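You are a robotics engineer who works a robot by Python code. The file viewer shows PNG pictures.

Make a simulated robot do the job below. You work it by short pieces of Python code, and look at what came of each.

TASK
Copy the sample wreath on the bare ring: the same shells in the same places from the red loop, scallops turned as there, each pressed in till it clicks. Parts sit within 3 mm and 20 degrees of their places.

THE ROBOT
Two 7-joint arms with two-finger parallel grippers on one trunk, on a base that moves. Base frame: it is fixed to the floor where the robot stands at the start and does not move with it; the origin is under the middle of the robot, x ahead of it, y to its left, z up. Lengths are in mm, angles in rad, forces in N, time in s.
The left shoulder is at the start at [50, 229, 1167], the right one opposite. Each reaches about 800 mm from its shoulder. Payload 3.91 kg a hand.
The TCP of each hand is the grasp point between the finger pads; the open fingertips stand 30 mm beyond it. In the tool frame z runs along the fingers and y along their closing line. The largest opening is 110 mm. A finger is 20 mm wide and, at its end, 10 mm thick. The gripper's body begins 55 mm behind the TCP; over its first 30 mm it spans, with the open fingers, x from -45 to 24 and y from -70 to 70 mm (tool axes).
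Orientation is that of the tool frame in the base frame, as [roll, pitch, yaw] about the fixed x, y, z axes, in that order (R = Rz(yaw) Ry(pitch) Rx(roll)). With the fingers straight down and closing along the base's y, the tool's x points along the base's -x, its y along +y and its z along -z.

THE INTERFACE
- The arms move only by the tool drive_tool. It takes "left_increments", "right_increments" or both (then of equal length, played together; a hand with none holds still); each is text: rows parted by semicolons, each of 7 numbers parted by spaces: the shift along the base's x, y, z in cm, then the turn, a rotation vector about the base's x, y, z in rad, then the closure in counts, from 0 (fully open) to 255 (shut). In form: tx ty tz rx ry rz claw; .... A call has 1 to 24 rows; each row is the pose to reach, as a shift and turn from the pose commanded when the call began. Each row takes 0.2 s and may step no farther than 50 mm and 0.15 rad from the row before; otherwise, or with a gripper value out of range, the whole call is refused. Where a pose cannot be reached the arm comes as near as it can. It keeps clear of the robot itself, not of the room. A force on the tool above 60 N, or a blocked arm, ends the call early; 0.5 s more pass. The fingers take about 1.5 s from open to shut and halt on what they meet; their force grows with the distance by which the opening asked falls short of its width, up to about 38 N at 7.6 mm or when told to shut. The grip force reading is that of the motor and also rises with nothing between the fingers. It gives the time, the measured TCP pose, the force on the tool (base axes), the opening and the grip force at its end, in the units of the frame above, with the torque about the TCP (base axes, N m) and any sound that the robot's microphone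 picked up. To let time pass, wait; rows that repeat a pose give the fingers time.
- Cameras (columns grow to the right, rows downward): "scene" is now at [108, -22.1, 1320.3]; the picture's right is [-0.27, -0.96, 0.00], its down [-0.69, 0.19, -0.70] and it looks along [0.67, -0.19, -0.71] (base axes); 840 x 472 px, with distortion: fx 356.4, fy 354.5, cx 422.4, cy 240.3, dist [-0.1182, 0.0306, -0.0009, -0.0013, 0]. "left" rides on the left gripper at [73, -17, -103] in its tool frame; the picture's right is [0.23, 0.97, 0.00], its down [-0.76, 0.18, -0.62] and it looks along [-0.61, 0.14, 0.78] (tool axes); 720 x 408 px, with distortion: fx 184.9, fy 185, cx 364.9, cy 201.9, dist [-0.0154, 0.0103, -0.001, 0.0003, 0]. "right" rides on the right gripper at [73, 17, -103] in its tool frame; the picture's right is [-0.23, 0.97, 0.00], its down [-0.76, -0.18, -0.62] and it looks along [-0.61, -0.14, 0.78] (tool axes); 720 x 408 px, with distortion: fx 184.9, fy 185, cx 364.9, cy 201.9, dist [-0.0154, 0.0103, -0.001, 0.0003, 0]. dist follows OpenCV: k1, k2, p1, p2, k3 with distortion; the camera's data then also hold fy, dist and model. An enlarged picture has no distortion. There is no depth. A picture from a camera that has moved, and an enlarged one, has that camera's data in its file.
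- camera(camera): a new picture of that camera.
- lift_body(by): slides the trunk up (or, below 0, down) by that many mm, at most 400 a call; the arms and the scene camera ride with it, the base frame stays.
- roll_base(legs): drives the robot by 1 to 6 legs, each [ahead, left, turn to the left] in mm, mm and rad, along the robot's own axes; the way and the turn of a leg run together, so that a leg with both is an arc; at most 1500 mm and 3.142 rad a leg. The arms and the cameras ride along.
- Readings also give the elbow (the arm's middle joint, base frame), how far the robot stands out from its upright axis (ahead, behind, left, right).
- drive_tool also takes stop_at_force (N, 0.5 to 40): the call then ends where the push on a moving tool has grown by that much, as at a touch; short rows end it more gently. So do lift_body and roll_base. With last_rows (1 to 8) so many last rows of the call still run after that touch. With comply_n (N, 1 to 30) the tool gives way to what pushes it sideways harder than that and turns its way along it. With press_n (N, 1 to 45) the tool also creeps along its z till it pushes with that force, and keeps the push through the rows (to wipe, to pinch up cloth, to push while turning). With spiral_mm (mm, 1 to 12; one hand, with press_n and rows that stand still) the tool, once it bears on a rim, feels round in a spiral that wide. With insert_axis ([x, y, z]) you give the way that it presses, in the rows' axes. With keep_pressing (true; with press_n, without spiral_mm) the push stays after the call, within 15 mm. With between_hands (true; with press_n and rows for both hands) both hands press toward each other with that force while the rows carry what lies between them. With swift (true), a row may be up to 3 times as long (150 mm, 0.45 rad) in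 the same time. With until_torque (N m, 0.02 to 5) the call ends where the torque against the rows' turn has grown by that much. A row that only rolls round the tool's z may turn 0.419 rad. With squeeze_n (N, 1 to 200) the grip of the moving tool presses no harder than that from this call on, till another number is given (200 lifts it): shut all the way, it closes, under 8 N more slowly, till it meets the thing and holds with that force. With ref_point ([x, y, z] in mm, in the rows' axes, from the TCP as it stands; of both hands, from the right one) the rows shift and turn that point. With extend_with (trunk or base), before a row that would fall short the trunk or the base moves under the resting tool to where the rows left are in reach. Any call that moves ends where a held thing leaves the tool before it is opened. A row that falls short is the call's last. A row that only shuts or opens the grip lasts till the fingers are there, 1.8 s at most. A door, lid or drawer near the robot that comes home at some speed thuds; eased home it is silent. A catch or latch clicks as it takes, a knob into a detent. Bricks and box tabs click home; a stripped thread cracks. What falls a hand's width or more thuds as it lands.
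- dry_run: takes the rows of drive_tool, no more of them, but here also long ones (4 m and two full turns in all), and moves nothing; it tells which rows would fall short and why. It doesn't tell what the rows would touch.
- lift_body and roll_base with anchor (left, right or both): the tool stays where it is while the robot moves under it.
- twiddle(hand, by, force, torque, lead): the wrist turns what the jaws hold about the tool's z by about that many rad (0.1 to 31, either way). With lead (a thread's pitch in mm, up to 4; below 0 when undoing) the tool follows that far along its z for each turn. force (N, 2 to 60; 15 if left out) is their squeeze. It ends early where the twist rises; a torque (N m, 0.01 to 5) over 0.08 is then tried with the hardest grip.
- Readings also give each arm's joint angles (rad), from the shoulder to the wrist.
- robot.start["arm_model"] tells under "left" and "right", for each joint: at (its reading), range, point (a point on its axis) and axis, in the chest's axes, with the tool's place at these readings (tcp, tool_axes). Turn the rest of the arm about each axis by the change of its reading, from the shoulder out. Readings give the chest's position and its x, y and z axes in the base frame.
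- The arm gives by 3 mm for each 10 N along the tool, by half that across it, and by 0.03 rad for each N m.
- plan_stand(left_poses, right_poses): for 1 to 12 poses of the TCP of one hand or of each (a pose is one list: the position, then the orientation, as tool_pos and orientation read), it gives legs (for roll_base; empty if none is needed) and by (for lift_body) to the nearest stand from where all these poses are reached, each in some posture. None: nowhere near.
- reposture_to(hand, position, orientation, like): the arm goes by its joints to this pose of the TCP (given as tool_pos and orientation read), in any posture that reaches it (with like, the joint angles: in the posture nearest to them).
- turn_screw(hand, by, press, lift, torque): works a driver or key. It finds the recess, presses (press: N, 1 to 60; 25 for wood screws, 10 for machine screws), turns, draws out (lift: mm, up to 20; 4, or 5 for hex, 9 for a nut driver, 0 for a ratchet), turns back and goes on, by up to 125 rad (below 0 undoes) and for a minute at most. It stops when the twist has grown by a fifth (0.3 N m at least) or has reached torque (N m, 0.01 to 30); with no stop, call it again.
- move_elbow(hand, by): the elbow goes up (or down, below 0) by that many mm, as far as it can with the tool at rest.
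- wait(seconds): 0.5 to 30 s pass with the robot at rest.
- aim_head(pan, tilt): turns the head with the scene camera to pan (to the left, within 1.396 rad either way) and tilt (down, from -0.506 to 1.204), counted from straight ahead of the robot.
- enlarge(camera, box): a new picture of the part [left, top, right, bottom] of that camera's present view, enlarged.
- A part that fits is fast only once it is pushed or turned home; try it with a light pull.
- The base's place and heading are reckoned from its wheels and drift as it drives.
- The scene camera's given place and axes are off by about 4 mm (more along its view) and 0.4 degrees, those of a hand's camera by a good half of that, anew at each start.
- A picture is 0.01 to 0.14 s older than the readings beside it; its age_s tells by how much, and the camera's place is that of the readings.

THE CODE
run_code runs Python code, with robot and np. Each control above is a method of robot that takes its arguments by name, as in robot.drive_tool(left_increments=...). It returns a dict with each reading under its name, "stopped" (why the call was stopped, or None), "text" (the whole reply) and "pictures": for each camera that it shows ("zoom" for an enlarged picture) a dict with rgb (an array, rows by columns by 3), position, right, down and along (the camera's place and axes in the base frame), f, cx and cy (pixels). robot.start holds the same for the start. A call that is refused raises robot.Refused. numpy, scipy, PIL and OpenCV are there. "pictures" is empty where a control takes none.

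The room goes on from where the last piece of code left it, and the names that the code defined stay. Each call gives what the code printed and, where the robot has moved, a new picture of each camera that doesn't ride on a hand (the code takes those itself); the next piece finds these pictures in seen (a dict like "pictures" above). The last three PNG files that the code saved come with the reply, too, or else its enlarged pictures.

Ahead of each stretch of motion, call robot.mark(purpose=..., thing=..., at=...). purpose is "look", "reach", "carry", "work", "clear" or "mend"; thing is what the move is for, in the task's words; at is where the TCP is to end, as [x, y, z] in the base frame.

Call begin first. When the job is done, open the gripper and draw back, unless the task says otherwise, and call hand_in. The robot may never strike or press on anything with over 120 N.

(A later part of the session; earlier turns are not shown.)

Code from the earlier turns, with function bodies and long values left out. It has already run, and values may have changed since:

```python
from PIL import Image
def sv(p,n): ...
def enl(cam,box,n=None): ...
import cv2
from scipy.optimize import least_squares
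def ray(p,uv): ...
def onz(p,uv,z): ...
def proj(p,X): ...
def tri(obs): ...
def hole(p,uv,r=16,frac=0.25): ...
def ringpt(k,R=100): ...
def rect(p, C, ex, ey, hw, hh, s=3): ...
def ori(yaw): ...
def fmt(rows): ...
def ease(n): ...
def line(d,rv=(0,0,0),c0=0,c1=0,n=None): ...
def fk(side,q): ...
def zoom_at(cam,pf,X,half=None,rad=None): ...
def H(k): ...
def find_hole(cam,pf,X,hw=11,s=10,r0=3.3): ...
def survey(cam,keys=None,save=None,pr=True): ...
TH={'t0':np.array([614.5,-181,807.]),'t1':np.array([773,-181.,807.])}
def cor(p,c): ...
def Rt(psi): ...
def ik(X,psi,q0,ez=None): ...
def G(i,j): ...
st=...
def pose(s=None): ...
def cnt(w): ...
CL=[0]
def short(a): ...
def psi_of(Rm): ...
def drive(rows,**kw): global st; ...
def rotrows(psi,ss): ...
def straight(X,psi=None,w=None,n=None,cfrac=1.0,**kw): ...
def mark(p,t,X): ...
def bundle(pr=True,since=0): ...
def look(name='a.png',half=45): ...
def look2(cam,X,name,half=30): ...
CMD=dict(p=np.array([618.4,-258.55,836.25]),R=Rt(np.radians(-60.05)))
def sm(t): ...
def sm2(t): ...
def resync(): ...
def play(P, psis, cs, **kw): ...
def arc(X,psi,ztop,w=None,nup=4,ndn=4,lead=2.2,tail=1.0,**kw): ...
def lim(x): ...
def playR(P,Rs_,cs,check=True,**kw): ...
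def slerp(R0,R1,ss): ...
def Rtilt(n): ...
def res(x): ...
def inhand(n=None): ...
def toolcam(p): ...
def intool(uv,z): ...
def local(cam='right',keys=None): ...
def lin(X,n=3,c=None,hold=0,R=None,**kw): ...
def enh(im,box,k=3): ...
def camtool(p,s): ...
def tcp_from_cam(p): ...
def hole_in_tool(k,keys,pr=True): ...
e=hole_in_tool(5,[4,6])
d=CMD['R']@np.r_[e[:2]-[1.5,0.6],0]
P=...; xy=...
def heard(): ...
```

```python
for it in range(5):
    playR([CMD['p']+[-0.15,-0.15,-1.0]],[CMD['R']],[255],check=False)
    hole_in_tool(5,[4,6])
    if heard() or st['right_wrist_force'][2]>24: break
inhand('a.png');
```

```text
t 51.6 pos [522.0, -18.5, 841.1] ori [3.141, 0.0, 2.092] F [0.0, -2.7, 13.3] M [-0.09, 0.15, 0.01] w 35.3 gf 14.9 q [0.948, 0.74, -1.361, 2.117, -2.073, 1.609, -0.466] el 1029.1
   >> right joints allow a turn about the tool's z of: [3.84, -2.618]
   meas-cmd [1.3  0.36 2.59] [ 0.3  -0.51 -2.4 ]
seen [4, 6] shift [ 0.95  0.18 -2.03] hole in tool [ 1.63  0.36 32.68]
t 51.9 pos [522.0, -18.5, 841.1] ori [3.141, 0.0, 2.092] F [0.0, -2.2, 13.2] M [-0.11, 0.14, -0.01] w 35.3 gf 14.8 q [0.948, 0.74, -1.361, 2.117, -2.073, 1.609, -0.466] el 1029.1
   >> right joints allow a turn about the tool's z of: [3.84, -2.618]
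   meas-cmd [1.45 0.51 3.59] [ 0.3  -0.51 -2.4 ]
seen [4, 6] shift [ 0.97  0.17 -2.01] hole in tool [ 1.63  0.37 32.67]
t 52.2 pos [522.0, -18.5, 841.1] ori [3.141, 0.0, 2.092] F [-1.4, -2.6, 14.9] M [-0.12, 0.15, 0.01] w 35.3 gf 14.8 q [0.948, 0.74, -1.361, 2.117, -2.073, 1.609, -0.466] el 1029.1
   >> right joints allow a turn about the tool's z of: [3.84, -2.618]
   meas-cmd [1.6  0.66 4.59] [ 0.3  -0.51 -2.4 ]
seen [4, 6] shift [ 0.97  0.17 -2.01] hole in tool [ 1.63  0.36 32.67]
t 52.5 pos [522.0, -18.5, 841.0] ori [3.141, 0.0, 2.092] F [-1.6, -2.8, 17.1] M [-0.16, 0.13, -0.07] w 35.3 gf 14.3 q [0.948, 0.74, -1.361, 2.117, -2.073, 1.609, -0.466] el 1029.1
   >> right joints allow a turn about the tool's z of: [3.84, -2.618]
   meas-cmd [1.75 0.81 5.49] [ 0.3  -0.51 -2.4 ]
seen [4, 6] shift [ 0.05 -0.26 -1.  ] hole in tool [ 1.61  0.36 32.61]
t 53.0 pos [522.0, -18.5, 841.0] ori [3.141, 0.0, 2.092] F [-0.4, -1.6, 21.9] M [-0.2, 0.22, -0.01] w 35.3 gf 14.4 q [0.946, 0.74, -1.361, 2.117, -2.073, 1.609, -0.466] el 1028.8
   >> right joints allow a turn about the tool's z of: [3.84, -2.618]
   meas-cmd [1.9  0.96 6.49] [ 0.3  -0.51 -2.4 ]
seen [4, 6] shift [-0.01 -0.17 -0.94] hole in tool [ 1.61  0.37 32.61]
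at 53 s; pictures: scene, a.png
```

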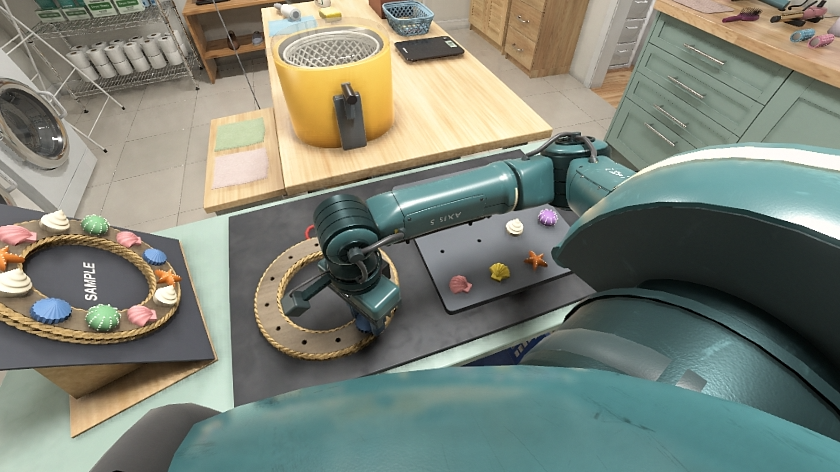

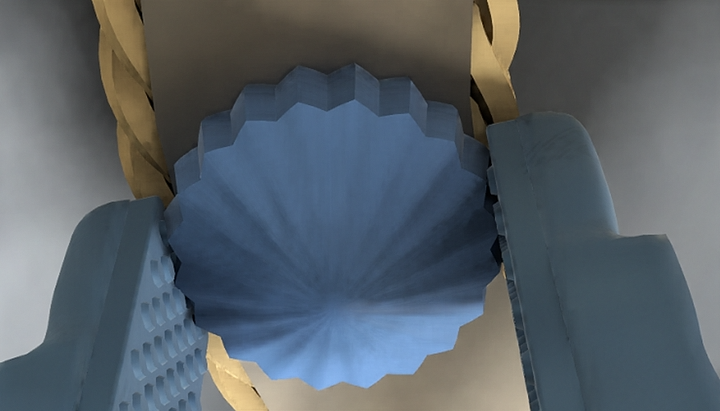

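```python
p_=CMD['p'].copy();tgt=np.r_[xy+[0,-0.2],842.7]
P=[p_+(tgt-p_)*s for s in (0.3,0.6,0.85,1,1,1)]
playR(P,[CMD['R']]*len(P),[255]*len(P),check=False);hole_in_tool(5,[4,6])
for it in range(2):
    if heard() or st['right_mean force'][2]<-1.2: break
    playR([CMD['p']+[0,0,0.9]]*3,[CMD['R']]*3,[255]*3,check=False);hole_in_tool(5,[4,6])
local('scene',[6,7,8]);inhand('a.png');
```

```text
t 54.3 pos [520.4, -18.9, 841.6] ori [3.138, 0.0, 2.093] F [0.8, 0.5, -0.2] M [-0.01, -0.01, 0.02] w 35.3 gf 15.1 q [0.948, 0.74, -1.363, 2.124, -2.075, 1.611, -0.459] el 1027.0
   >> right_mean force: [0.49, -0.14, 0.45]
   >> right joints allow a turn about the tool's z of: [3.665, -2.618]
   meas-cmd [-0.45 -0.29 -1.1 ] [ 1.79 -3.11 -1.4 ]
seen [4, 6] shift [ 0.16  0.23 -0.13] hole in tool [ 0.81  1.15 32.89]
t 55.3 pos [521.6, -19.1, 842.8] ori [3.139, 0.0, 2.093] F [-1.0, 0.4, 0.4] M [0.0, 0.0, 0.01] w 35.3 gf 14.2 q [0.949, 0.74, -1.36, 2.122, -2.072, 1.613, -0.463] el 1030.9
   >> right_mean force: [-0.68, -0.28, -0.15]
   >> right joints allow a turn about the tool's z of: [3.665, -2.618]
   meas-cmd [ 0.75 -0.49 -0.8 ] [ 1.29 -2.25 -1.4 ]
seen [4, 6] shift [-0.12 -0.34 -0.22] hole in tool [ 1.03  0.25 33.99]
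t 56.0 pos [522.4, -18.2, 844.7] ori [3.138, 0.0, 2.093] F [1.0, -0.1, -0.8] M [0.01, 0.02, 0.02] w 35.3 gf 14.3 q [0.951, 0.74, -1.358, 2.124, -2.07, 1.614, -0.461] el 1030.9
   >> right_mean force: [-0.29, 0.04, -0.19]
   >> right joints allow a turn about the tool's z of: [3.665, -2.618]
   meas-cmd [1.55 0.41 0.2 ] [ 1.79 -3.11 -1.4 ]
seen [4, 6] shift [-0.51 -1.59 -1.19] hole in tool [ 1.2   0.34 35.02]
scene hole errors {6: array([-0.03,  0.22]), 7: array([0.02, 0.13]), 8: array([0.09, 0.08])}
at 56 s; pictures: scene, a.png
```

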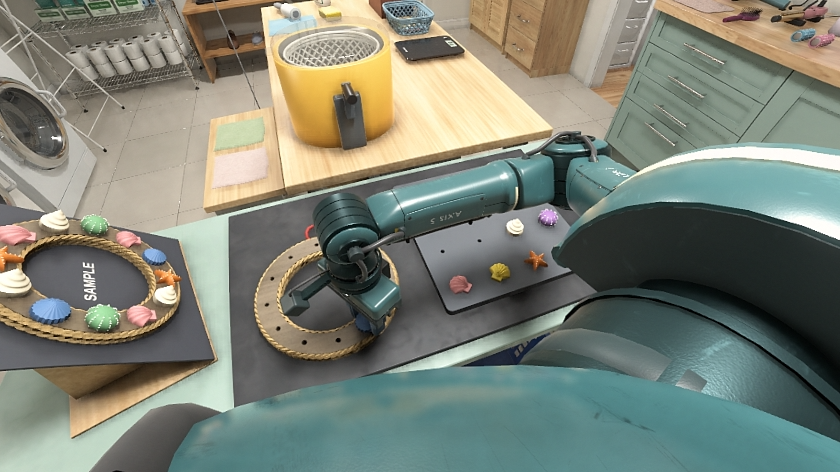

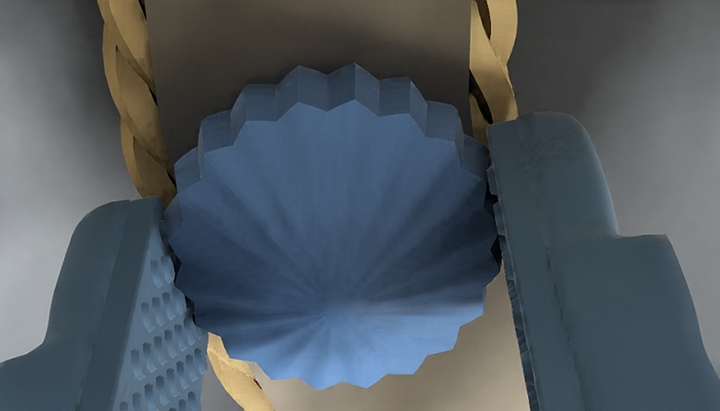

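```python
mark('mend','blue shell',np.r_[xy,842])
tgt=np.r_[xy+[0,-0.2],842.3]
playR([tgt+[0,0,1],tgt,tgt],[CMD['R']]*3,[255]*3,check=False);hole_in_tool(5,[4,6])
ha=inhand();sa=look2('scene',H(5),None)
playR([tgt],[CMD['R']],[cnt(46)],check=False);hole_in_tool(5,[4,6])
hb=inhand();sb=look2('scene',H(5),None)
Image.fromarray(np.hstack([enh(z_['rgb'],(100,20,580,411),1.5) for z_ in (ha,hb)])).save('a.png')
Image.fromarray(np.hstack([enh(z_['rgb'],(280,150,580,380),2.5) for z_ in (sa,sb)])).save('b.png')
```

```text
t 56.7 pos [522.0, -19.4, 841.2] ori [3.139, 0.0, 2.091] F [0.3, 0.0, 3.5] M [-0.08, 0.07, 0.01] w 35.3 gf 14.5 q [0.948, 0.74, -1.361, 2.121, -2.073, 1.611, -0.464] el 1028.2
   >> right joints allow a turn about the tool's z of: [3.665, -2.618]
   meas-cmd [ 1.15 -0.79 -1.1 ] [ 1.29 -2.25 -3.4 ]
seen [4, 6] shift [ 0.95 -0.65 -0.85] hole in tool [ 1.42  0.59 32.68]
t 57.4 pos [522.9, -20.2, 840.4] ori [-3.14, 0.0, 2.094] F [0.0, 0.0, 0.1] M [-0.03, 0.0, 0.01] w 46.6 gf 0.0 q [0.946, 0.738, -1.363, 2.115, -2.075, 1.609, -0.466] el 1031.4
   >> right_mean force: [-0.11, -0.12, 1.24]
   >> right joints allow a turn about the tool's z of: [3.665, -2.618]
   >> heard: snap
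   meas-cmd [ 2.05 -1.59 -1.9 ] [-0.8   1.38 -0.4 ]
seen [4, 6] shift [-0.39 -0.28 -0.89] hole in tool [ 1.38 -0.35 31.57]
at 57 s; pictures: scene, a.png, b.png
```

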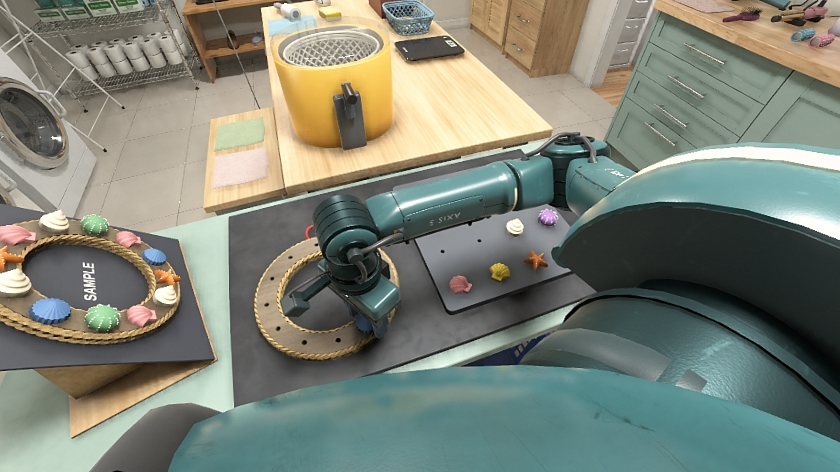

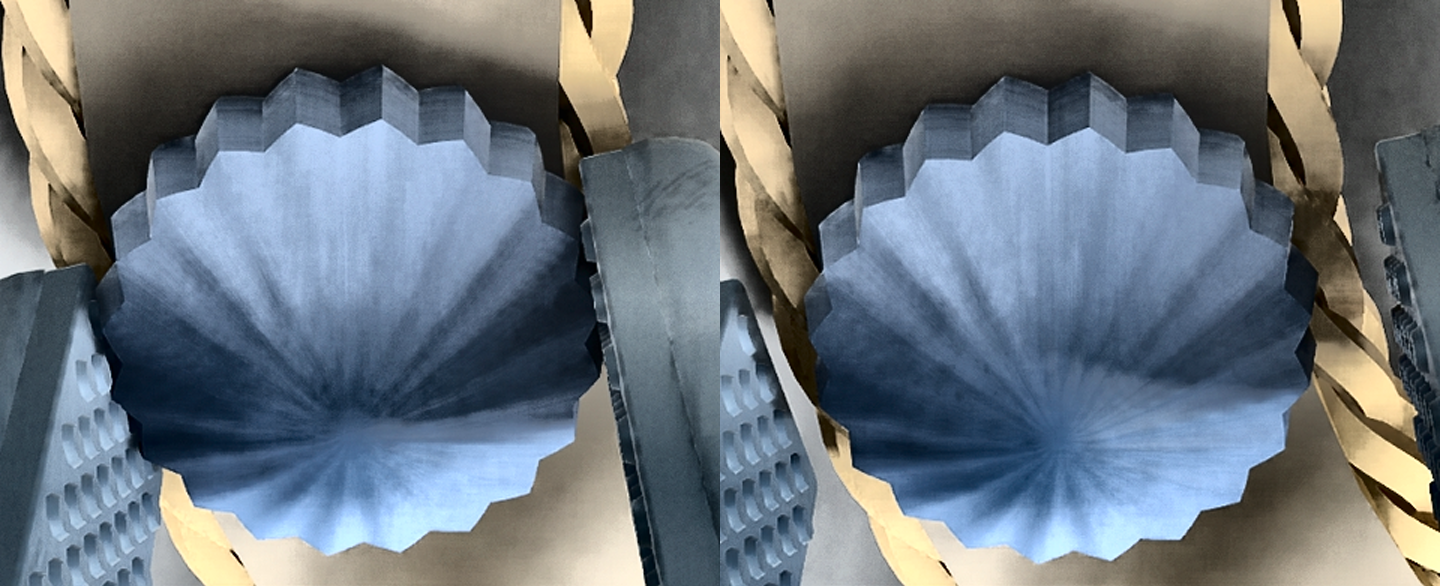

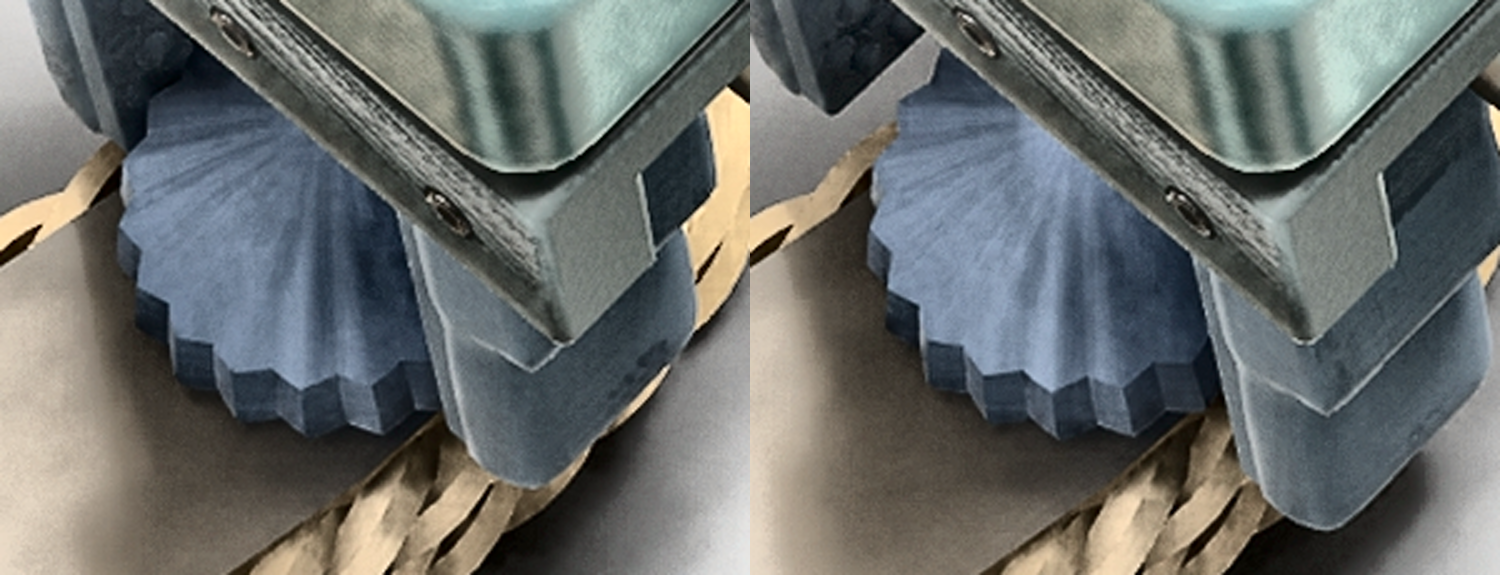

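```python
mark('work','blue shell',np.r_[xy,841])
tgt=CMD['p']+CMD['R']@np.array([0,-0.6,0])
playR([tgt,tgt],[CMD['R']]*2,[CL[0],255],check=False);hole_in_tool(5,[4,6])
z0_=CMD['p'].copy()
if not heard():
    for it in range(5):
        playR([CMD['p']+[0,0,-0.8],CMD['p']+[0,0,-1.6]],[CMD['R']]*2,[255]*2,check=False)
        hole_in_tool(5,[4,6])
        if heard() or st['right_wrist_force'][2]>24: break
inhand('a.png');
```

```text
t 58.1 pos [522.7, -20.5, 840.6] ori [3.14, -0.001, 2.092] F [1.9, 0.2, 0.2] M [0.05, -0.04, -0.02] w 43.9 gf 14.6 q [0.946, 0.74, -1.363, 2.119, -2.077, 1.609, -0.463] el 1026.6
   >> right joints allow a turn about the tool's z of: [3.665, -2.618]
   meas-cmd [ 2.37 -1.59 -1.7 ] [ 1.66 -0.88 -2.4 ]
seen [4, 6] shift [-0.53 -0.31 -0.9 ] hole in tool [ 1.54 -0.27 31.78]
t 58.8 pos [522.6, -20.6, 840.1] ori [3.138, -0.002, 2.092] F [2.3, 1.8, 1.3] M [0.04, -0.05, -0.02] w 43.9 gf 14.6 q [0.944, 0.742, -1.363, 2.119, -2.079, 1.604, -0.464] el 1026.6
   >> right joints allow a turn about the tool's z of: [3.665, -2.618]
   meas-cmd [ 2.27 -1.69 -0.6 ] [ 3.53 -2.12 -2.4 ]
seen [4, 6] shift [-0.39  1.2  -0.64] hole in tool [ 1.68 -0.25 31.24]
t 59.3 pos [522.2, -20.0, 839.2] ori [3.138, 0.001, 2.092] F [2.8, 0.4, 3.1] M [0.0, -0.05, 0.02] w 43.9 gf 14.4 q [0.944, 0.738, -1.365, 2.117, -2.08, 1.607, -0.464] el 1026.6
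   >> right joints allow a turn about the tool's z of: [3.665, -2.618]
   meas-cmd [ 1.87 -1.09  0.1 ] [ 0.93 -3.61 -2.39]
seen [4, 6] shift [-1.65 -0.39 -1.03] hole in tool [ 1.69 -0.25 30.71]
t 59.9 pos [522.1, -20.0, 838.9] ori [3.138, 0.001, 2.092] F [0.8, -1.4, 7.4] M [-0.03, -0.08, -0.03] w 43.9 gf 14.6 q [0.944, 0.738, -1.365, 2.117, -2.082, 1.607, -0.464] el 1027.0
   >> right joints allow a turn about the tool's z of: [3.84, -2.618]
   meas-cmd [ 1.77 -1.09  1.4 ] [ 0.93 -3.61 -2.39]
seen [4, 6] shift [-1.7  -0.39 -1.13] hole in tool [ 1.59 -0.26 30.53]
t 60.5 pos [522.6, -18.0, 839.6] ori [3.138, 0.001, 2.092] F [2.5, -1.5, 8.8] M [-0.01, -0.03, 0.01] w 43.9 gf 14.6 q [0.942, 0.738, -1.367, 2.115, -2.084, 1.606, -0.464] el 1027.0
   >> right joints allow a turn about the tool's z of: [3.84, -2.618]
   meas-cmd [2.27 0.91 3.7 ] [ 0.93 -3.61 -2.39]
seen [4, 6] shift [-0.15 -0.73 -0.77] hole in tool [ 1.54 -0.25 30.03]
t 60.9 pos [522.8, -17.8, 838.8] ori [3.138, 0.001, 2.092] F [1.8, -2.3, 10.4] M [-0.04, -0.01, 0.02] w 43.9 gf 15.0 q [0.942, 0.737, -1.367, 2.114, -2.086, 1.604, -0.464] el 1027.6
   >> right joints allow a turn about the tool's z of: [3.84, -2.618]
   meas-cmd [2.47 1.11 4.5 ] [ 0.93 -3.61 -2.39]
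seen [4, 6] shift [ 0.65  0.44 -0.29] hole in tool [ 1.25 -0.28 29.  ]
at 61 s; pictures: scene, a.png
```

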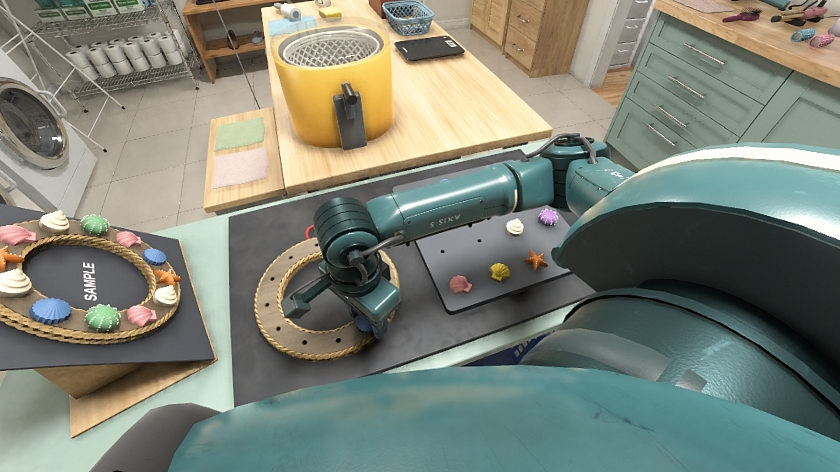

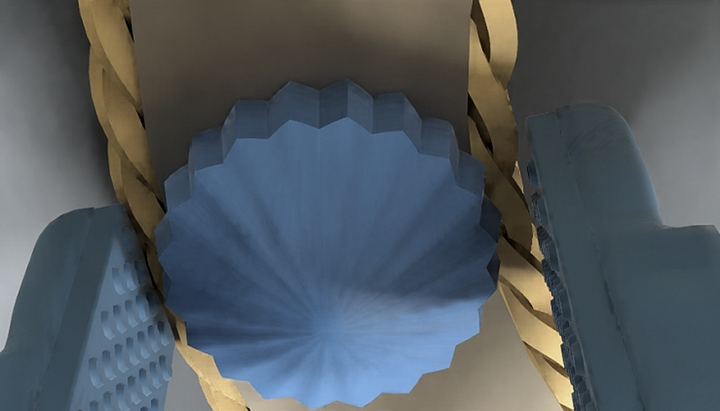

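```python
mark('mend','blue shell',np.r_[xy,843])
p_=CMD['p'].copy();t2=np.r_[p_[:2],844.4]
playR([p_+[0,0,2.5],p_+[0,0,4.5],p_+[0,0,6],p_+[0,0,8],t2,t2],[CMD['R']]*6,[255,255,cnt(48),cnt(48),cnt(48),cnt(48)],check=False)
e=hole_in_tool(5,[4,6]);local('scene',[6,7,8]);inhand('a.png');
```

```text
t 62.4 pos [522.4, -19.1, 844.1] ori [3.138, 0.001, 2.092] F [0.9, 0.7, 0.1] M [-0.01, 0.01, 0.0] w 47.9 gf 0.0 q [0.951, 0.738, -1.36, 2.122, -2.072, 1.616, -0.461] el 1029.3
   >> right joints allow a turn about the tool's z of: [3.665, -2.618]
   meas-cmd [ 2.07 -0.19 -0.3 ] [ 0.93 -3.61 -2.39]
seen [4, 6] shift [-0.69 -1.15  0.16] hole in tool [ 1.34 -0.8  34.52]
scene hole errors {6: array([-0.51,  0.09]), 7: array([-0.44, -0.01]), 8: array([-0.34, -0.07])}
at 62 s; pictures: scene, a.png
```

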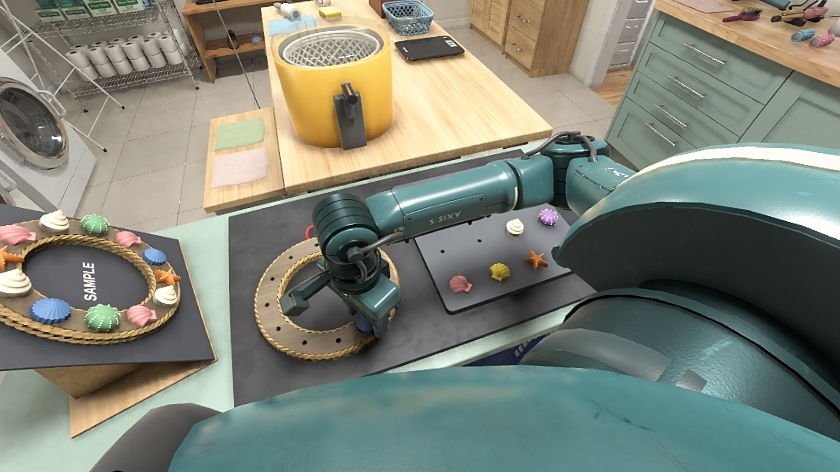

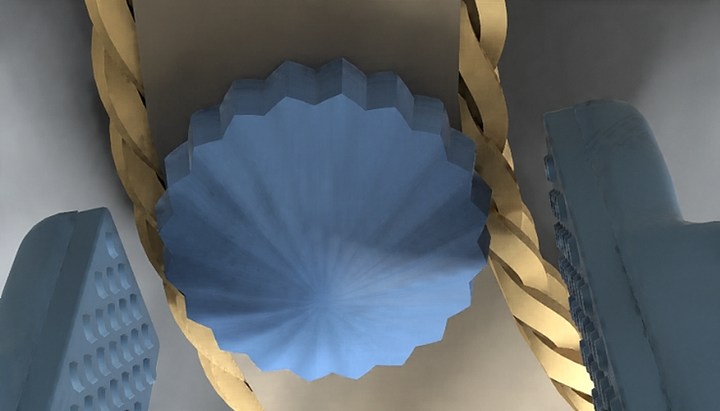

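```python
mark('work','blue shell',np.r_[xy,843])
tgt=CMD['p']+CMD['R']@np.array([0,-1.1,0])+[0,0,0.3]
playR([tgt,tgt],[CMD['R']]*2,[CL[0],255],check=False);hole_in_tool(5,[4,6])
z0_=CMD['p'].copy();ha=inhand();sa=look2('scene',H(5),None)
if not heard() and st['right_grip_width']<39:
    for it in range(5):
        playR([CMD['p']+[0,0,-0.8],CMD['p']+[0,0,-1.6]],[CMD['R']]*2,[255]*2,check=False)
        e=hole_in_tool(5,[4,6])
        if heard() or st['right_wrist_force'][2]>20 or e[2]<32.8: break
hb=inhand();sb=look2('scene',H(5),None)
Image.fromarray(np.hstack([enh(z_['rgb'],(100,20,580,411),1.5) for z_ in (ha,hb)])).save('a.png')
Image.fromarray(np.hstack([enh(z_['rgb'],(280,150,580,380),2.5) for z_ in (sa,sb)])).save('b.png')
```

```text
t 63.7 pos [521.2, -20.0, 844.3] ori [3.138, 0.001, 2.092] F [0.3, -0.7, 0.3] M [0.0, 0.01, 0.01] w 35.5 gf 14.4 q [0.949, 0.742, -1.36, 2.128, -2.073, 1.616, -0.457] el 1029.8
   >> right joints allow a turn about the tool's z of: [3.665, -2.618]
   meas-cmd [ 1.82 -0.54 -0.4 ] [ 0.93 -3.61 -2.39]
seen [4, 6] shift [-0.66 -1.   -1.67] hole in tool [ 1.52  0.51 34.63]
t 64.3 pos [521.2, -20.0, 844.3] ori [3.138, 0.001, 2.092] F [-0.5, -0.8, 5.8] M [-0.04, 0.05, 0.0] w 35.5 gf 14.2 q [0.949, 0.74, -1.36, 2.128, -2.073, 1.616, -0.457] el 1029.8
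   >> right joints allow a turn about the tool's z of: [3.665, -2.618]
   meas-cmd [ 1.82 -0.54  1.2 ] [ 0.93 -3.61 -2.39]
seen [4, 6] shift [-0.64 -1.   -1.66] hole in tool [ 1.52  0.5  34.62]
t 64.8 pos [521.2, -20.0, 844.3] ori [3.138, 0.001, 2.092] F [-1.0, -1.0, 7.6] M [-0.05, 0.05, 0.0] w 35.5 gf 15.2 q [0.949, 0.74, -1.36, 2.126, -2.073, 1.616, -0.459] el 1029.8
   >> right joints allow a turn about the tool's z of: [3.665, -2.618]
   meas-cmd [ 1.82 -0.54  2.8 ] [ 0.93 -3.61 -2.39]
seen [4, 6] shift [-0.6  -0.91 -1.64] hole in tool [ 1.52  0.5  34.62]
t 65.4 pos [521.2, -20.0, 844.3] ori [3.138, 0.001, 2.092] F [-0.7, -2.0, 13.1] M [-0.08, 0.13, -0.02] w 35.5 gf 14.3 q [0.949, 0.74, -1.36, 2.126, -2.073, 1.616, -0.459] el 1029.8
   >> right joints allow a turn about the tool's z of: [3.665, -2.618]
   meas-cmd [ 1.82 -0.54  4.4 ] [ 0.93 -3.61 -2.39]
seen [4, 6] shift [-0.67 -0.93 -1.63] hole in tool [ 1.52  0.48 34.61]
t 66.1 pos [520.4, -19.7, 843.2] ori [3.136, 0.002, 2.09] F [-1.2, -1.7, 13.4] M [-0.08, 0.05, 0.0] w 35.5 gf 14.0 q [0.946, 0.74, -1.361, 2.124, -2.079, 1.613, -0.459] el 1030.1
   >> right joints allow a turn about the tool's z of: [3.665, -2.618]
   meas-cmd [ 1.02 -0.24  4.9 ] [ 1.05 -5.85 -4.39]
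seen [4, 6] shift [-0.57 -1.22 -0.65] hole in tool [ 1.25  0.46 33.4 ]
t 66.5 pos [520.3, -19.8, 843.2] ori [3.136, 0.003, 2.092] F [-0.5, -0.3, 13.6] M [-0.05, 0.01, 0.01] w 35.4 gf 14.6 q [0.946, 0.742, -1.361, 2.126, -2.079, 1.611, -0.459] el 1030.1
   >> right joints allow a turn about the tool's z of: [3.84, -2.618]
   meas-cmd [ 0.92 -0.34  6.5 ] [ 0.19 -6.34 -2.39]
seen [4, 6] shift [-0.65 -1.24 -0.72] hole in tool [ 1.25  0.47 33.4 ]
at 67 s; pictures: scene, a.png, b.png
```

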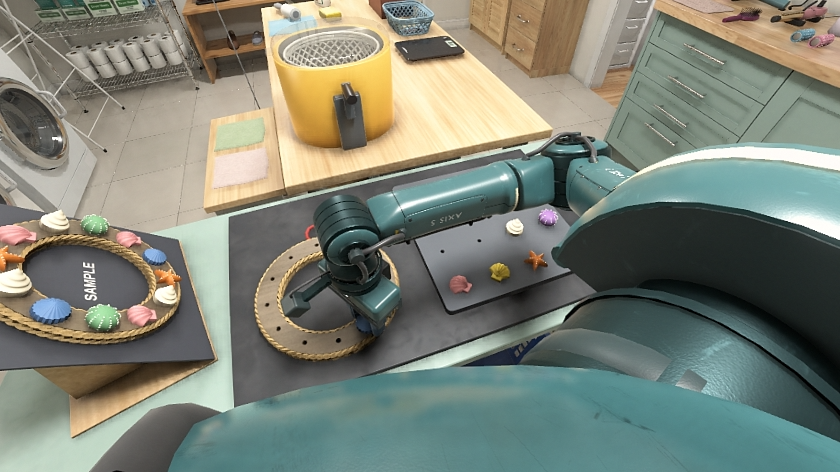

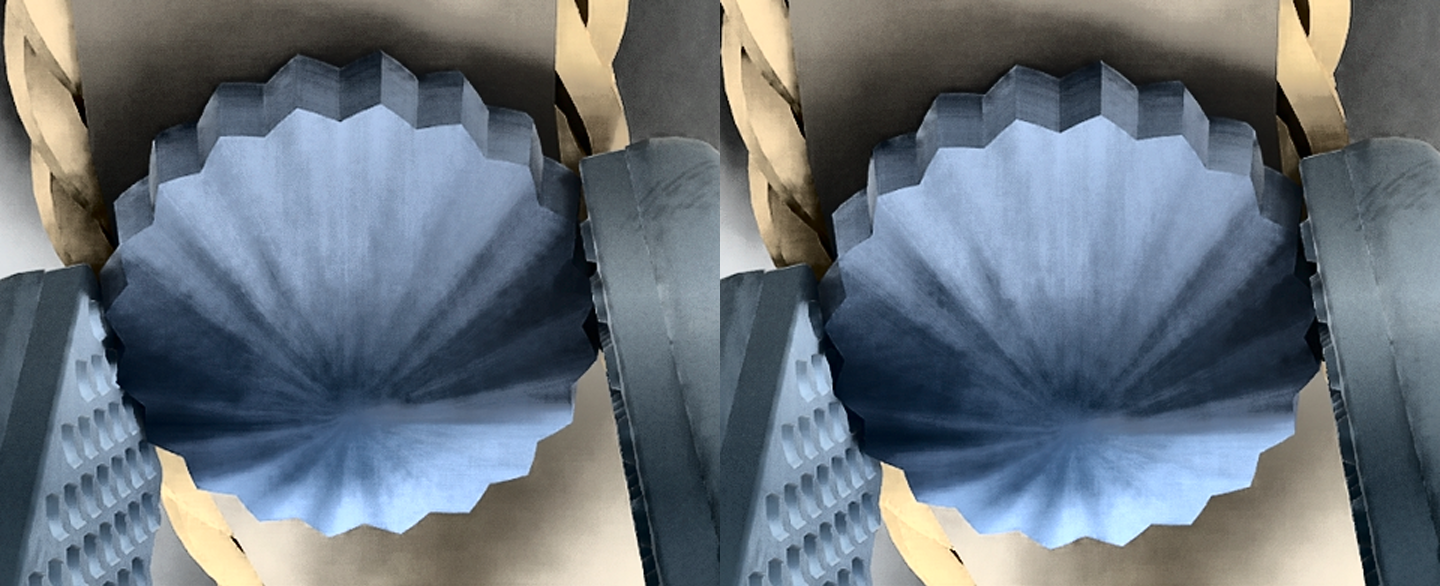

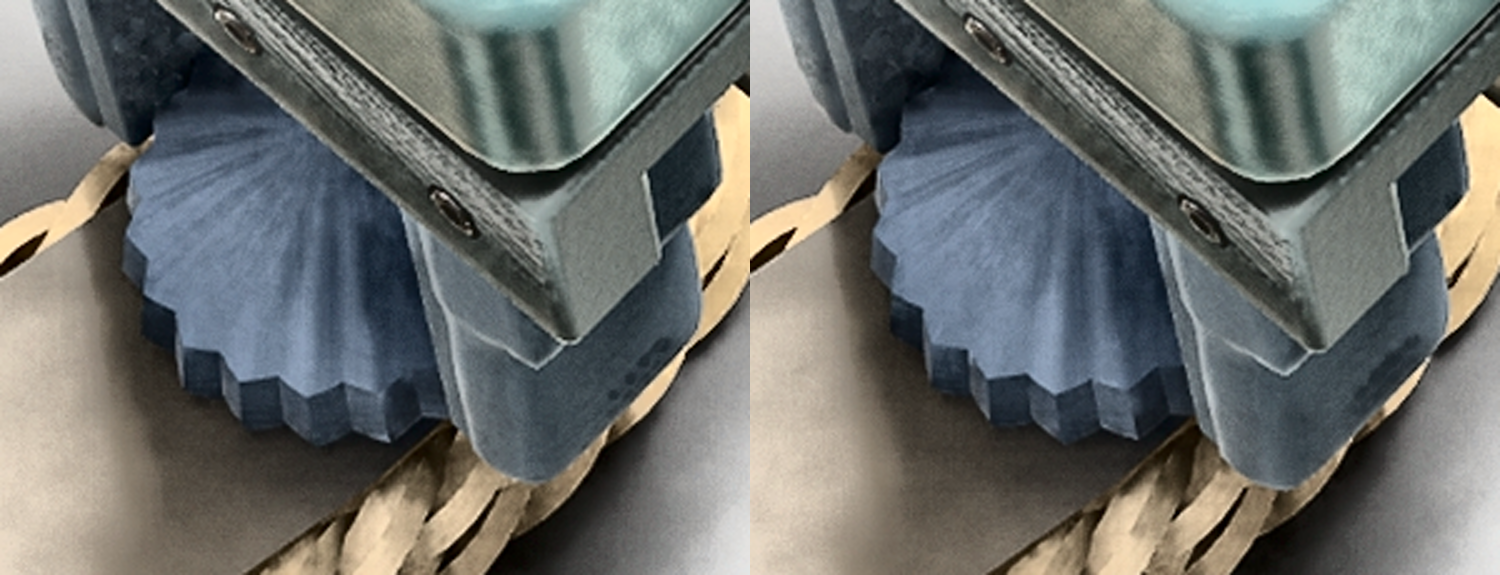

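```python
playR([CMD['p']],[CMD['R']],[255],check=False,squeeze_n=34);hole_in_tool(5,[4,6])
if not heard():
    for it in range(5):
        playR([CMD['p']+[0,0,-0.8],CMD['p']+[0,0,-1.6]],[CMD['R']]*2,[255]*2,check=False)
        e=hole_in_tool(5,[4,6])
        if heard() or st['right_wrist_force'][2]>25 or e[2]<32.6: break
hb=inhand();sb=look2('scene',H(5),None)
Image.fromarray(np.hstack([enh(z_['rgb'],(100,20,580,411),1.5) for z_ in (ha,hb)])).save('a.png')
Image.fromarray(np.hstack([enh(z_['rgb'],(280,150,580,380),2.5) for z_ in (sa,sb)])).save('b.png')
```

```text
t 67.0 pos [520.3, -19.7, 843.1] ori [3.136, 0.004, 2.092] F [-0.4, -1.6, 15.6] M [-0.01, 0.04, -0.03] w 35.3 gf 29.2 q [0.946, 0.74, -1.363, 2.124, -2.082, 1.613, -0.457] el 1030.1
   >> right_mean force: [-0.59, -1.58, 14.81]
   >> right joints allow a turn about the tool's z of: [3.84, -2.618]
   meas-cmd [ 0.92 -0.24  6.4 ] [-0.68 -6.84 -2.38]
seen [4, 6] shift [-1.23 -0.1  -0.2 ] hole in tool [ 1.22  0.47 33.34]
t 67.5 pos [520.3, -19.7, 843.1] ori [3.136, 0.004, 2.092] F [-0.5, -0.6, 18.4] M [0.03, 0.06, 0.0] w 35.3 gf 29.1 q [0.946, 0.74, -1.363, 2.124, -2.082, 1.613, -0.457] el 1030.1
   >> right joints allow a turn about the tool's z of: [3.84, -2.618]
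   meas-cmd [ 0.92 -0.24  8.  ] [-0.68 -6.84 -2.38]
seen [4, 6] shift [-1.19 -0.12 -0.26] hole in tool [ 1.23  0.47 33.31]
t 68.0 pos [520.3, -19.7, 843.1] ori [3.133, 0.005, 2.09] F [-1.4, -3.1, 23.9] M [0.02, 0.06, -0.05] w 35.3 gf 29.2 q [0.946, 0.74, -1.363, 2.124, -2.082, 1.613, -0.459] el 1030.1
   >> right joints allow a turn about the tool's z of: [3.84, -2.618]
   meas-cmd [ 0.92 -0.24  9.6 ] [-0.06 -9.94 -4.37]
seen [4, 6] shift [-1.23 -0.02 -0.23] hole in tool [ 1.23  0.46 33.3 ]
t 68.6 pos [520.3, -19.7, 842.8] ori [3.133, 0.003, 2.09] F [-1.0, -2.7, 26.4] M [-0.01, 0.11, -0.04] w 35.3 gf 28.5 q [0.946, 0.738, -1.363, 2.122, -2.08, 1.613, -0.461] el 1030.1
   >> right joints allow a turn about the tool's z of: [3.84, -2.618]
   meas-cmd [ 0.92 -0.24 10.9 ] [ 1.68 -8.95 -4.38]
seen [4, 6] shift [-1.18 -0.04 -0.21] hole in tool [ 1.2   0.47 32.95]
at 69 s; pictures: scene, a.png, b.png
```

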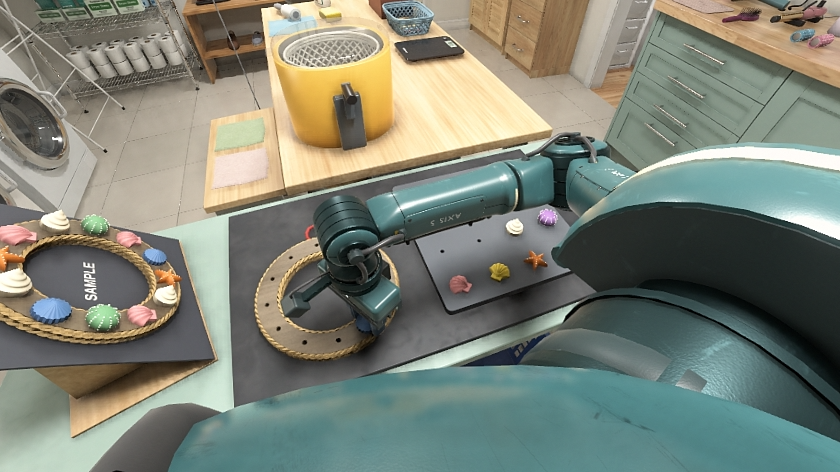

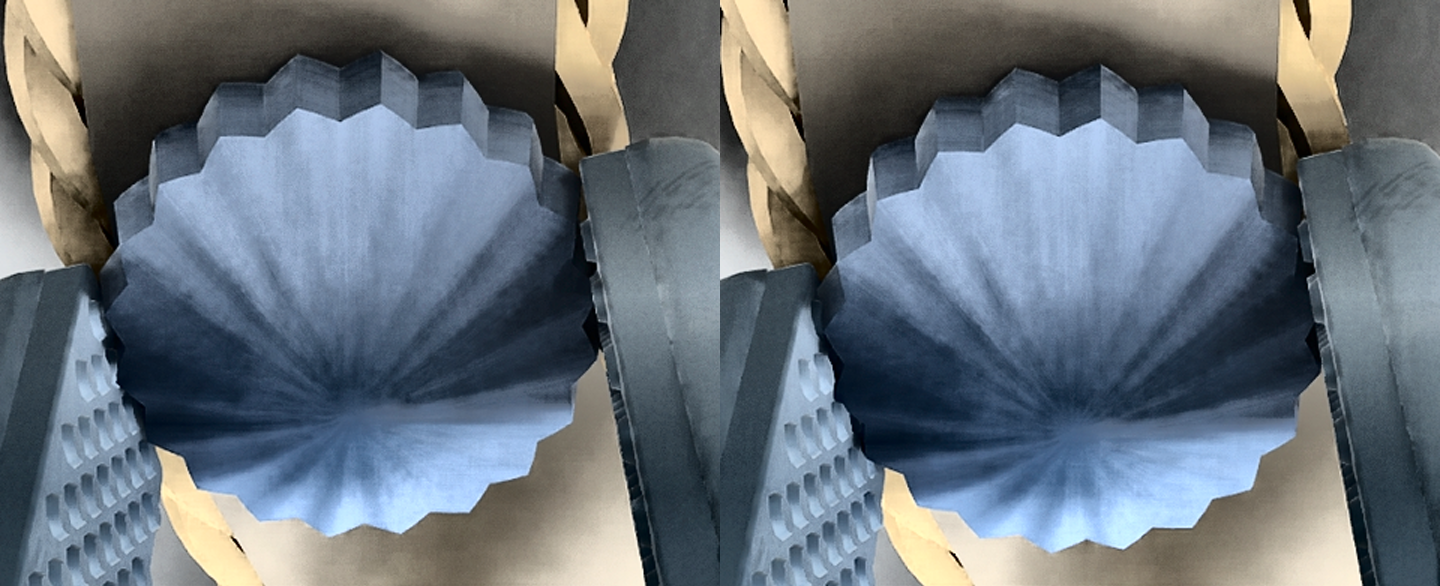

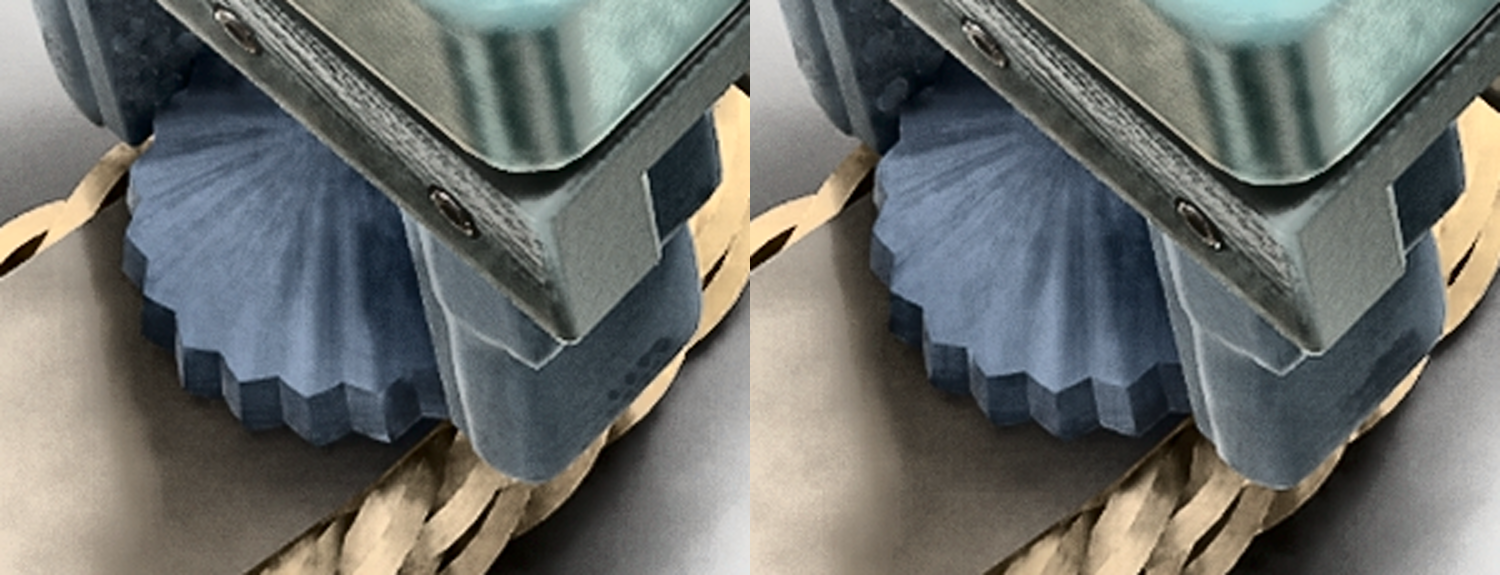

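```python
p_=CMD['p'].copy();tgt=np.r_[p_[:2],842.8]
P=[p_+(tgt-p_)*s for s in (0.25,0.5,0.7,0.87,1,1,1)]
playR(P,[CMD['R']]*len(P),[255]*len(P),check=False);hole_in_tool(5,[4,6]);local('scene',[6,7,8])
for it in range(3):
    if heard() or st['right_mean force'][2]<-1.0: break
    playR([CMD['p']+[0,0,0.8]]*3,[CMD['R']]*3,[255]*3,check=False,squeeze_n=12);hole_in_tool(5,[4,6]);local('scene',[6,7,8])
inhand('a.png');
```

```text
t 70.1 pos [520.7, -20.4, 841.3] ori [3.139, 0.007, 2.091] F [0.5, 0.7, -0.6] M [0.12, 0.0, 0.04] w 35.3 gf 29.0 q [0.946, 0.742, -1.363, 2.128, -2.079, 1.614, -0.457] el 1030.1
   >> right_mean force: [1.03, 1.7, 0.25]
   >> right joints allow a turn about the tool's z of: [3.665, -2.618]
   meas-cmd [ 1.32 -0.94 -1.5 ] [-4.78 -5.74 -3.39]
seen [4, 6] shift [ 0.2  -2.09 -0.02] hole in tool [ 1.29  0.5  32.82]
scene hole errors {6: array([-0.92, -0.96]), 7: array([-0.97, -1.  ]), 8: array([-0.98, -0.97])}
t 70.8 pos [521.0, -20.1, 843.3] ori [3.141, 0.007, 2.091] F [-0.5, -1.3, 0.6] M [-0.03, 0.02, -0.01] w 35.6 gf 13.1 q [0.948, 0.738, -1.363, 2.126, -2.079, 1.616, -0.457] el 1027.4
   >> right_mean force: [0.43, -0.02, 0.09]
   >> right joints allow a turn about the tool's z of: [3.665, -2.618]
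   >> heard: pop
   meas-cmd [ 1.62 -0.64 -0.3 ] [-5.77 -4.   -3.39]
seen [4, 6] shift [-0.54 -1.54 -0.68] hole in tool [ 0.68  0.26 33.17]
scene hole errors {6: array([-0.95, -0.91]), 7: array([-1.01, -0.95]), 8: array([-1.03, -0.92])}
at 71 s; pictures: scene, a.png
```

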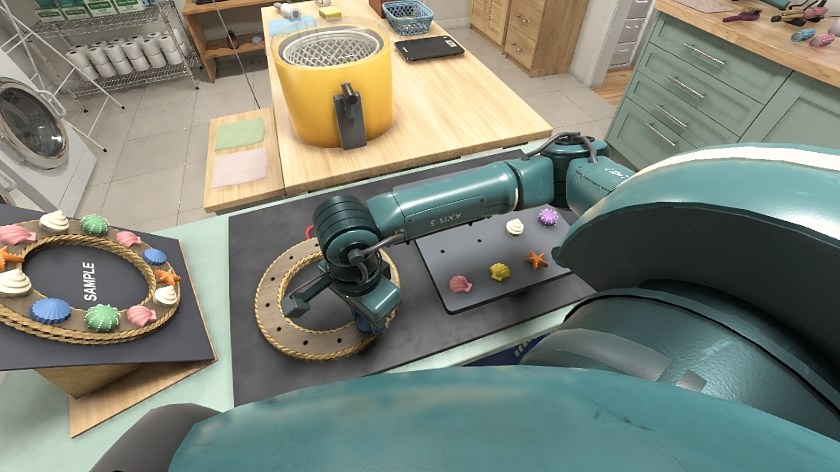

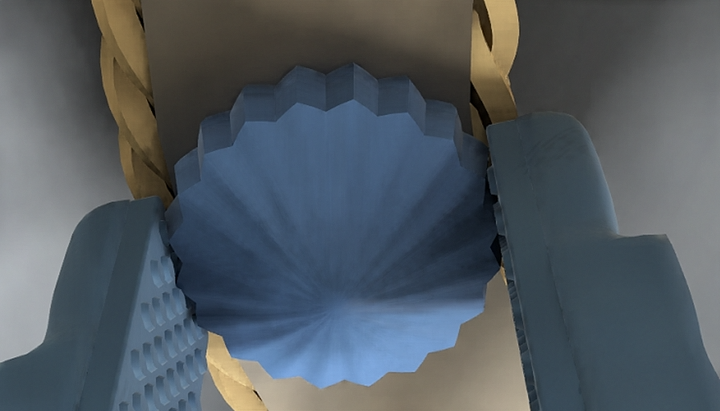

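```python
mark('work','blue shell',np.r_[xy,842])
x_=CMD['p'][:2].copy()
P=[np.r_[x_,z_] for z_ in (846,849,850.5,849,846.5,844.5,843,842,841.4,841.4)]
playR(P,[CMD['R']]*len(P),[255]*len(P),check=False)
hole_in_tool(5,[4,6]);local('scene',[6,7,8]);inhand('a.png');
```

```text
t 72.9 pos [521.0, -19.5, 842.2] ori [3.139, 0.007, 2.091] F [-0.8, -1.4, 3.4] M [0.01, 0.0, -0.02] w 35.6 gf 13.0 q [0.946, 0.74, -1.363, 2.126, -2.079, 1.616, -0.457] el 1029.0
   >> right joints allow a turn about the tool's z of: [3.665, -2.618]
   >> heard: snap
   meas-cmd [ 1.62 -0.04  0.8 ] [-4.78 -5.74 -3.39]
seen [4, 6] shift [ 0.09 -1.32  0.03] hole in tool [ 1.22  0.71 33.17]
scene hole errors {6: array([-0.91, -0.85]), 7: array([-0.94, -0.91]), 8: array([-0.93, -0.9 ])}
at 73 s; pictures: scene, a.png
```

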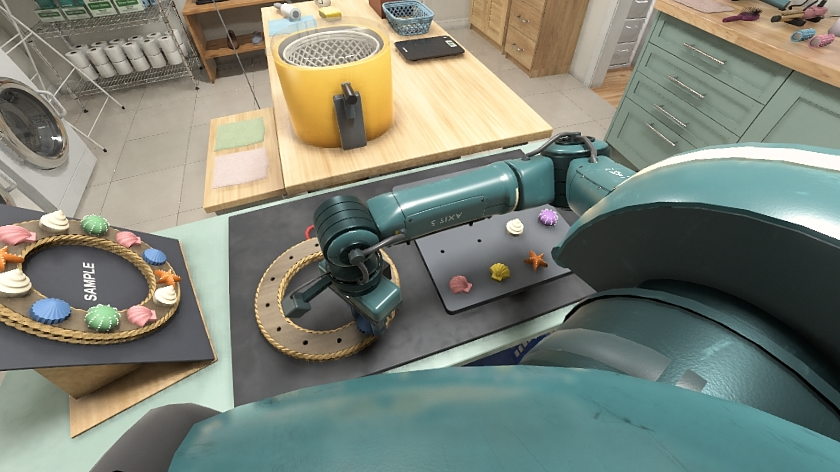

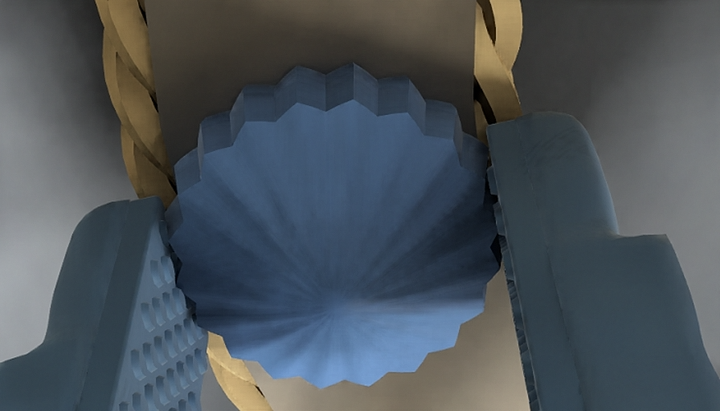

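```python
def track(a,b,box):
    l,t,r,bb=box
    f=lambda z:cv2.GaussianBlur(cv2.cvtColor(z['rgb'],cv2.COLOR_RGB2GRAY).astype(np.float32),(0,0),1.2)
    hp=lambda g:g-cv2.GaussianBlur(g,(0,0),6)
    A=hp(f(a))[t:bb,l:r];Bm=hp(f(b))[t-25:bb+25,l-25:r+25]
    m=cv2.matchTemplate(Bm,A,cv2.TM_CCOEFF_NORMED);v,u=np.unravel_index(m.argmax(),m.shape)
    sub=lambda y:(y[0]-y[2])/(2*(y[0]-2*y[1]+y[2]))
    if 0<u<50 and 0<v<50: return np.array([u-25+sub(m[v,u-1:u+2]),v-25+sub(m[v-1:v+2,u]),m.max()])
    return np.array([u-25,v-25,m.max()])
SB=[315,290,417,350]
ha=inhand();sa=enl('scene',SB,'b.png')
for it in range(4):
    playR([CMD['p']+[0,0,-0.8]]*2,[CMD['R']]*2,[255]*2,check=False)
    e=hole_in_tool(5,[4,6]);hb=inhand();print('in hand px',track(ha,hb,(230,70,470,150)))
    if heard() or st['right_wrist_force'][2]>11: break
inhand('a.png');
```

```text
t 73.4 pos [521.0, -19.5, 842.2] ori [3.139, 0.007, 2.091] F [-0.6, -4.0, 9.3] M [-0.08, 0.02, -0.02] w 35.6 gf 13.0 q [0.946, 0.74, -1.363, 2.126, -2.08, 1.616, -0.457] el 1029.0
   >> right joints allow a turn about the tool's z of: [3.665, -2.618]
   meas-cmd [ 1.62 -0.04  1.6 ] [-4.78 -5.74 -3.39]
seen [4, 6] shift [ 0.13 -1.35  0.12] hole in tool [ 1.22  0.7  33.14]
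in hand px [-0.05  0.08  0.99]
t 73.9 pos [520.9, -19.5, 842.1] ori [3.137, 0.007, 2.091] F [-0.6, -1.2, 7.3] M [-0.04, -0.01, 0.01] w 35.6 gf 12.8 q [0.946, 0.74, -1.363, 2.128, -2.08, 1.616, -0.457] el 1029.0
   >> right joints allow a turn about the tool's z of: [3.665, -2.618]
   meas-cmd [ 1.52 -0.04  2.3 ] [-3.78 -7.47 -3.38]
seen [4, 6] shift [ 0.14 -1.26  0.06] hole in tool [ 1.23  0.72 33.14]
in hand px [0.03 0.14 0.99]
t 74.4 pos [520.9, -19.5, 842.1] ori [3.137, 0.007, 2.091] F [-0.7, -1.2, 9.6] M [-0.07, 0.03, -0.02] w 35.6 gf 13.3 q [0.946, 0.74, -1.363, 2.126, -2.08, 1.614, -0.459] el 1029.0
   >> right joints allow a turn about the tool's z of: [3.665, -2.618]
   meas-cmd [ 1.52 -0.04  3.1 ] [-3.78 -7.47 -3.38]
seen [4, 6] shift [ 0.07 -1.32  0.03] hole in tool [ 1.22  0.7  33.15]
in hand px [0.01 0.13 0.99]
t 74.9 pos [521.0, -19.4, 842.0] ori [3.137, 0.008, 2.09] F [-1.3, -3.9, 13.1] M [-0.1, 0.04, 0.0] w 35.6 gf 13.4 q [0.946, 0.738, -1.363, 2.124, -2.079, 1.618, -0.459] el 1031.0
   >> right joints allow a turn about the tool's z of: [3.665, -2.618]
   meas-cmd [1.62 0.06 3.8 ] [-4.65 -7.97 -4.38]
seen [4, 6] shift [ 0.14 -1.26  0.1 ] hole in tool [ 1.21  0.69 33.03]
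in hand px [-0.18  0.76  0.97]
at 75 s; pictures: scene, b.png, a.png
```

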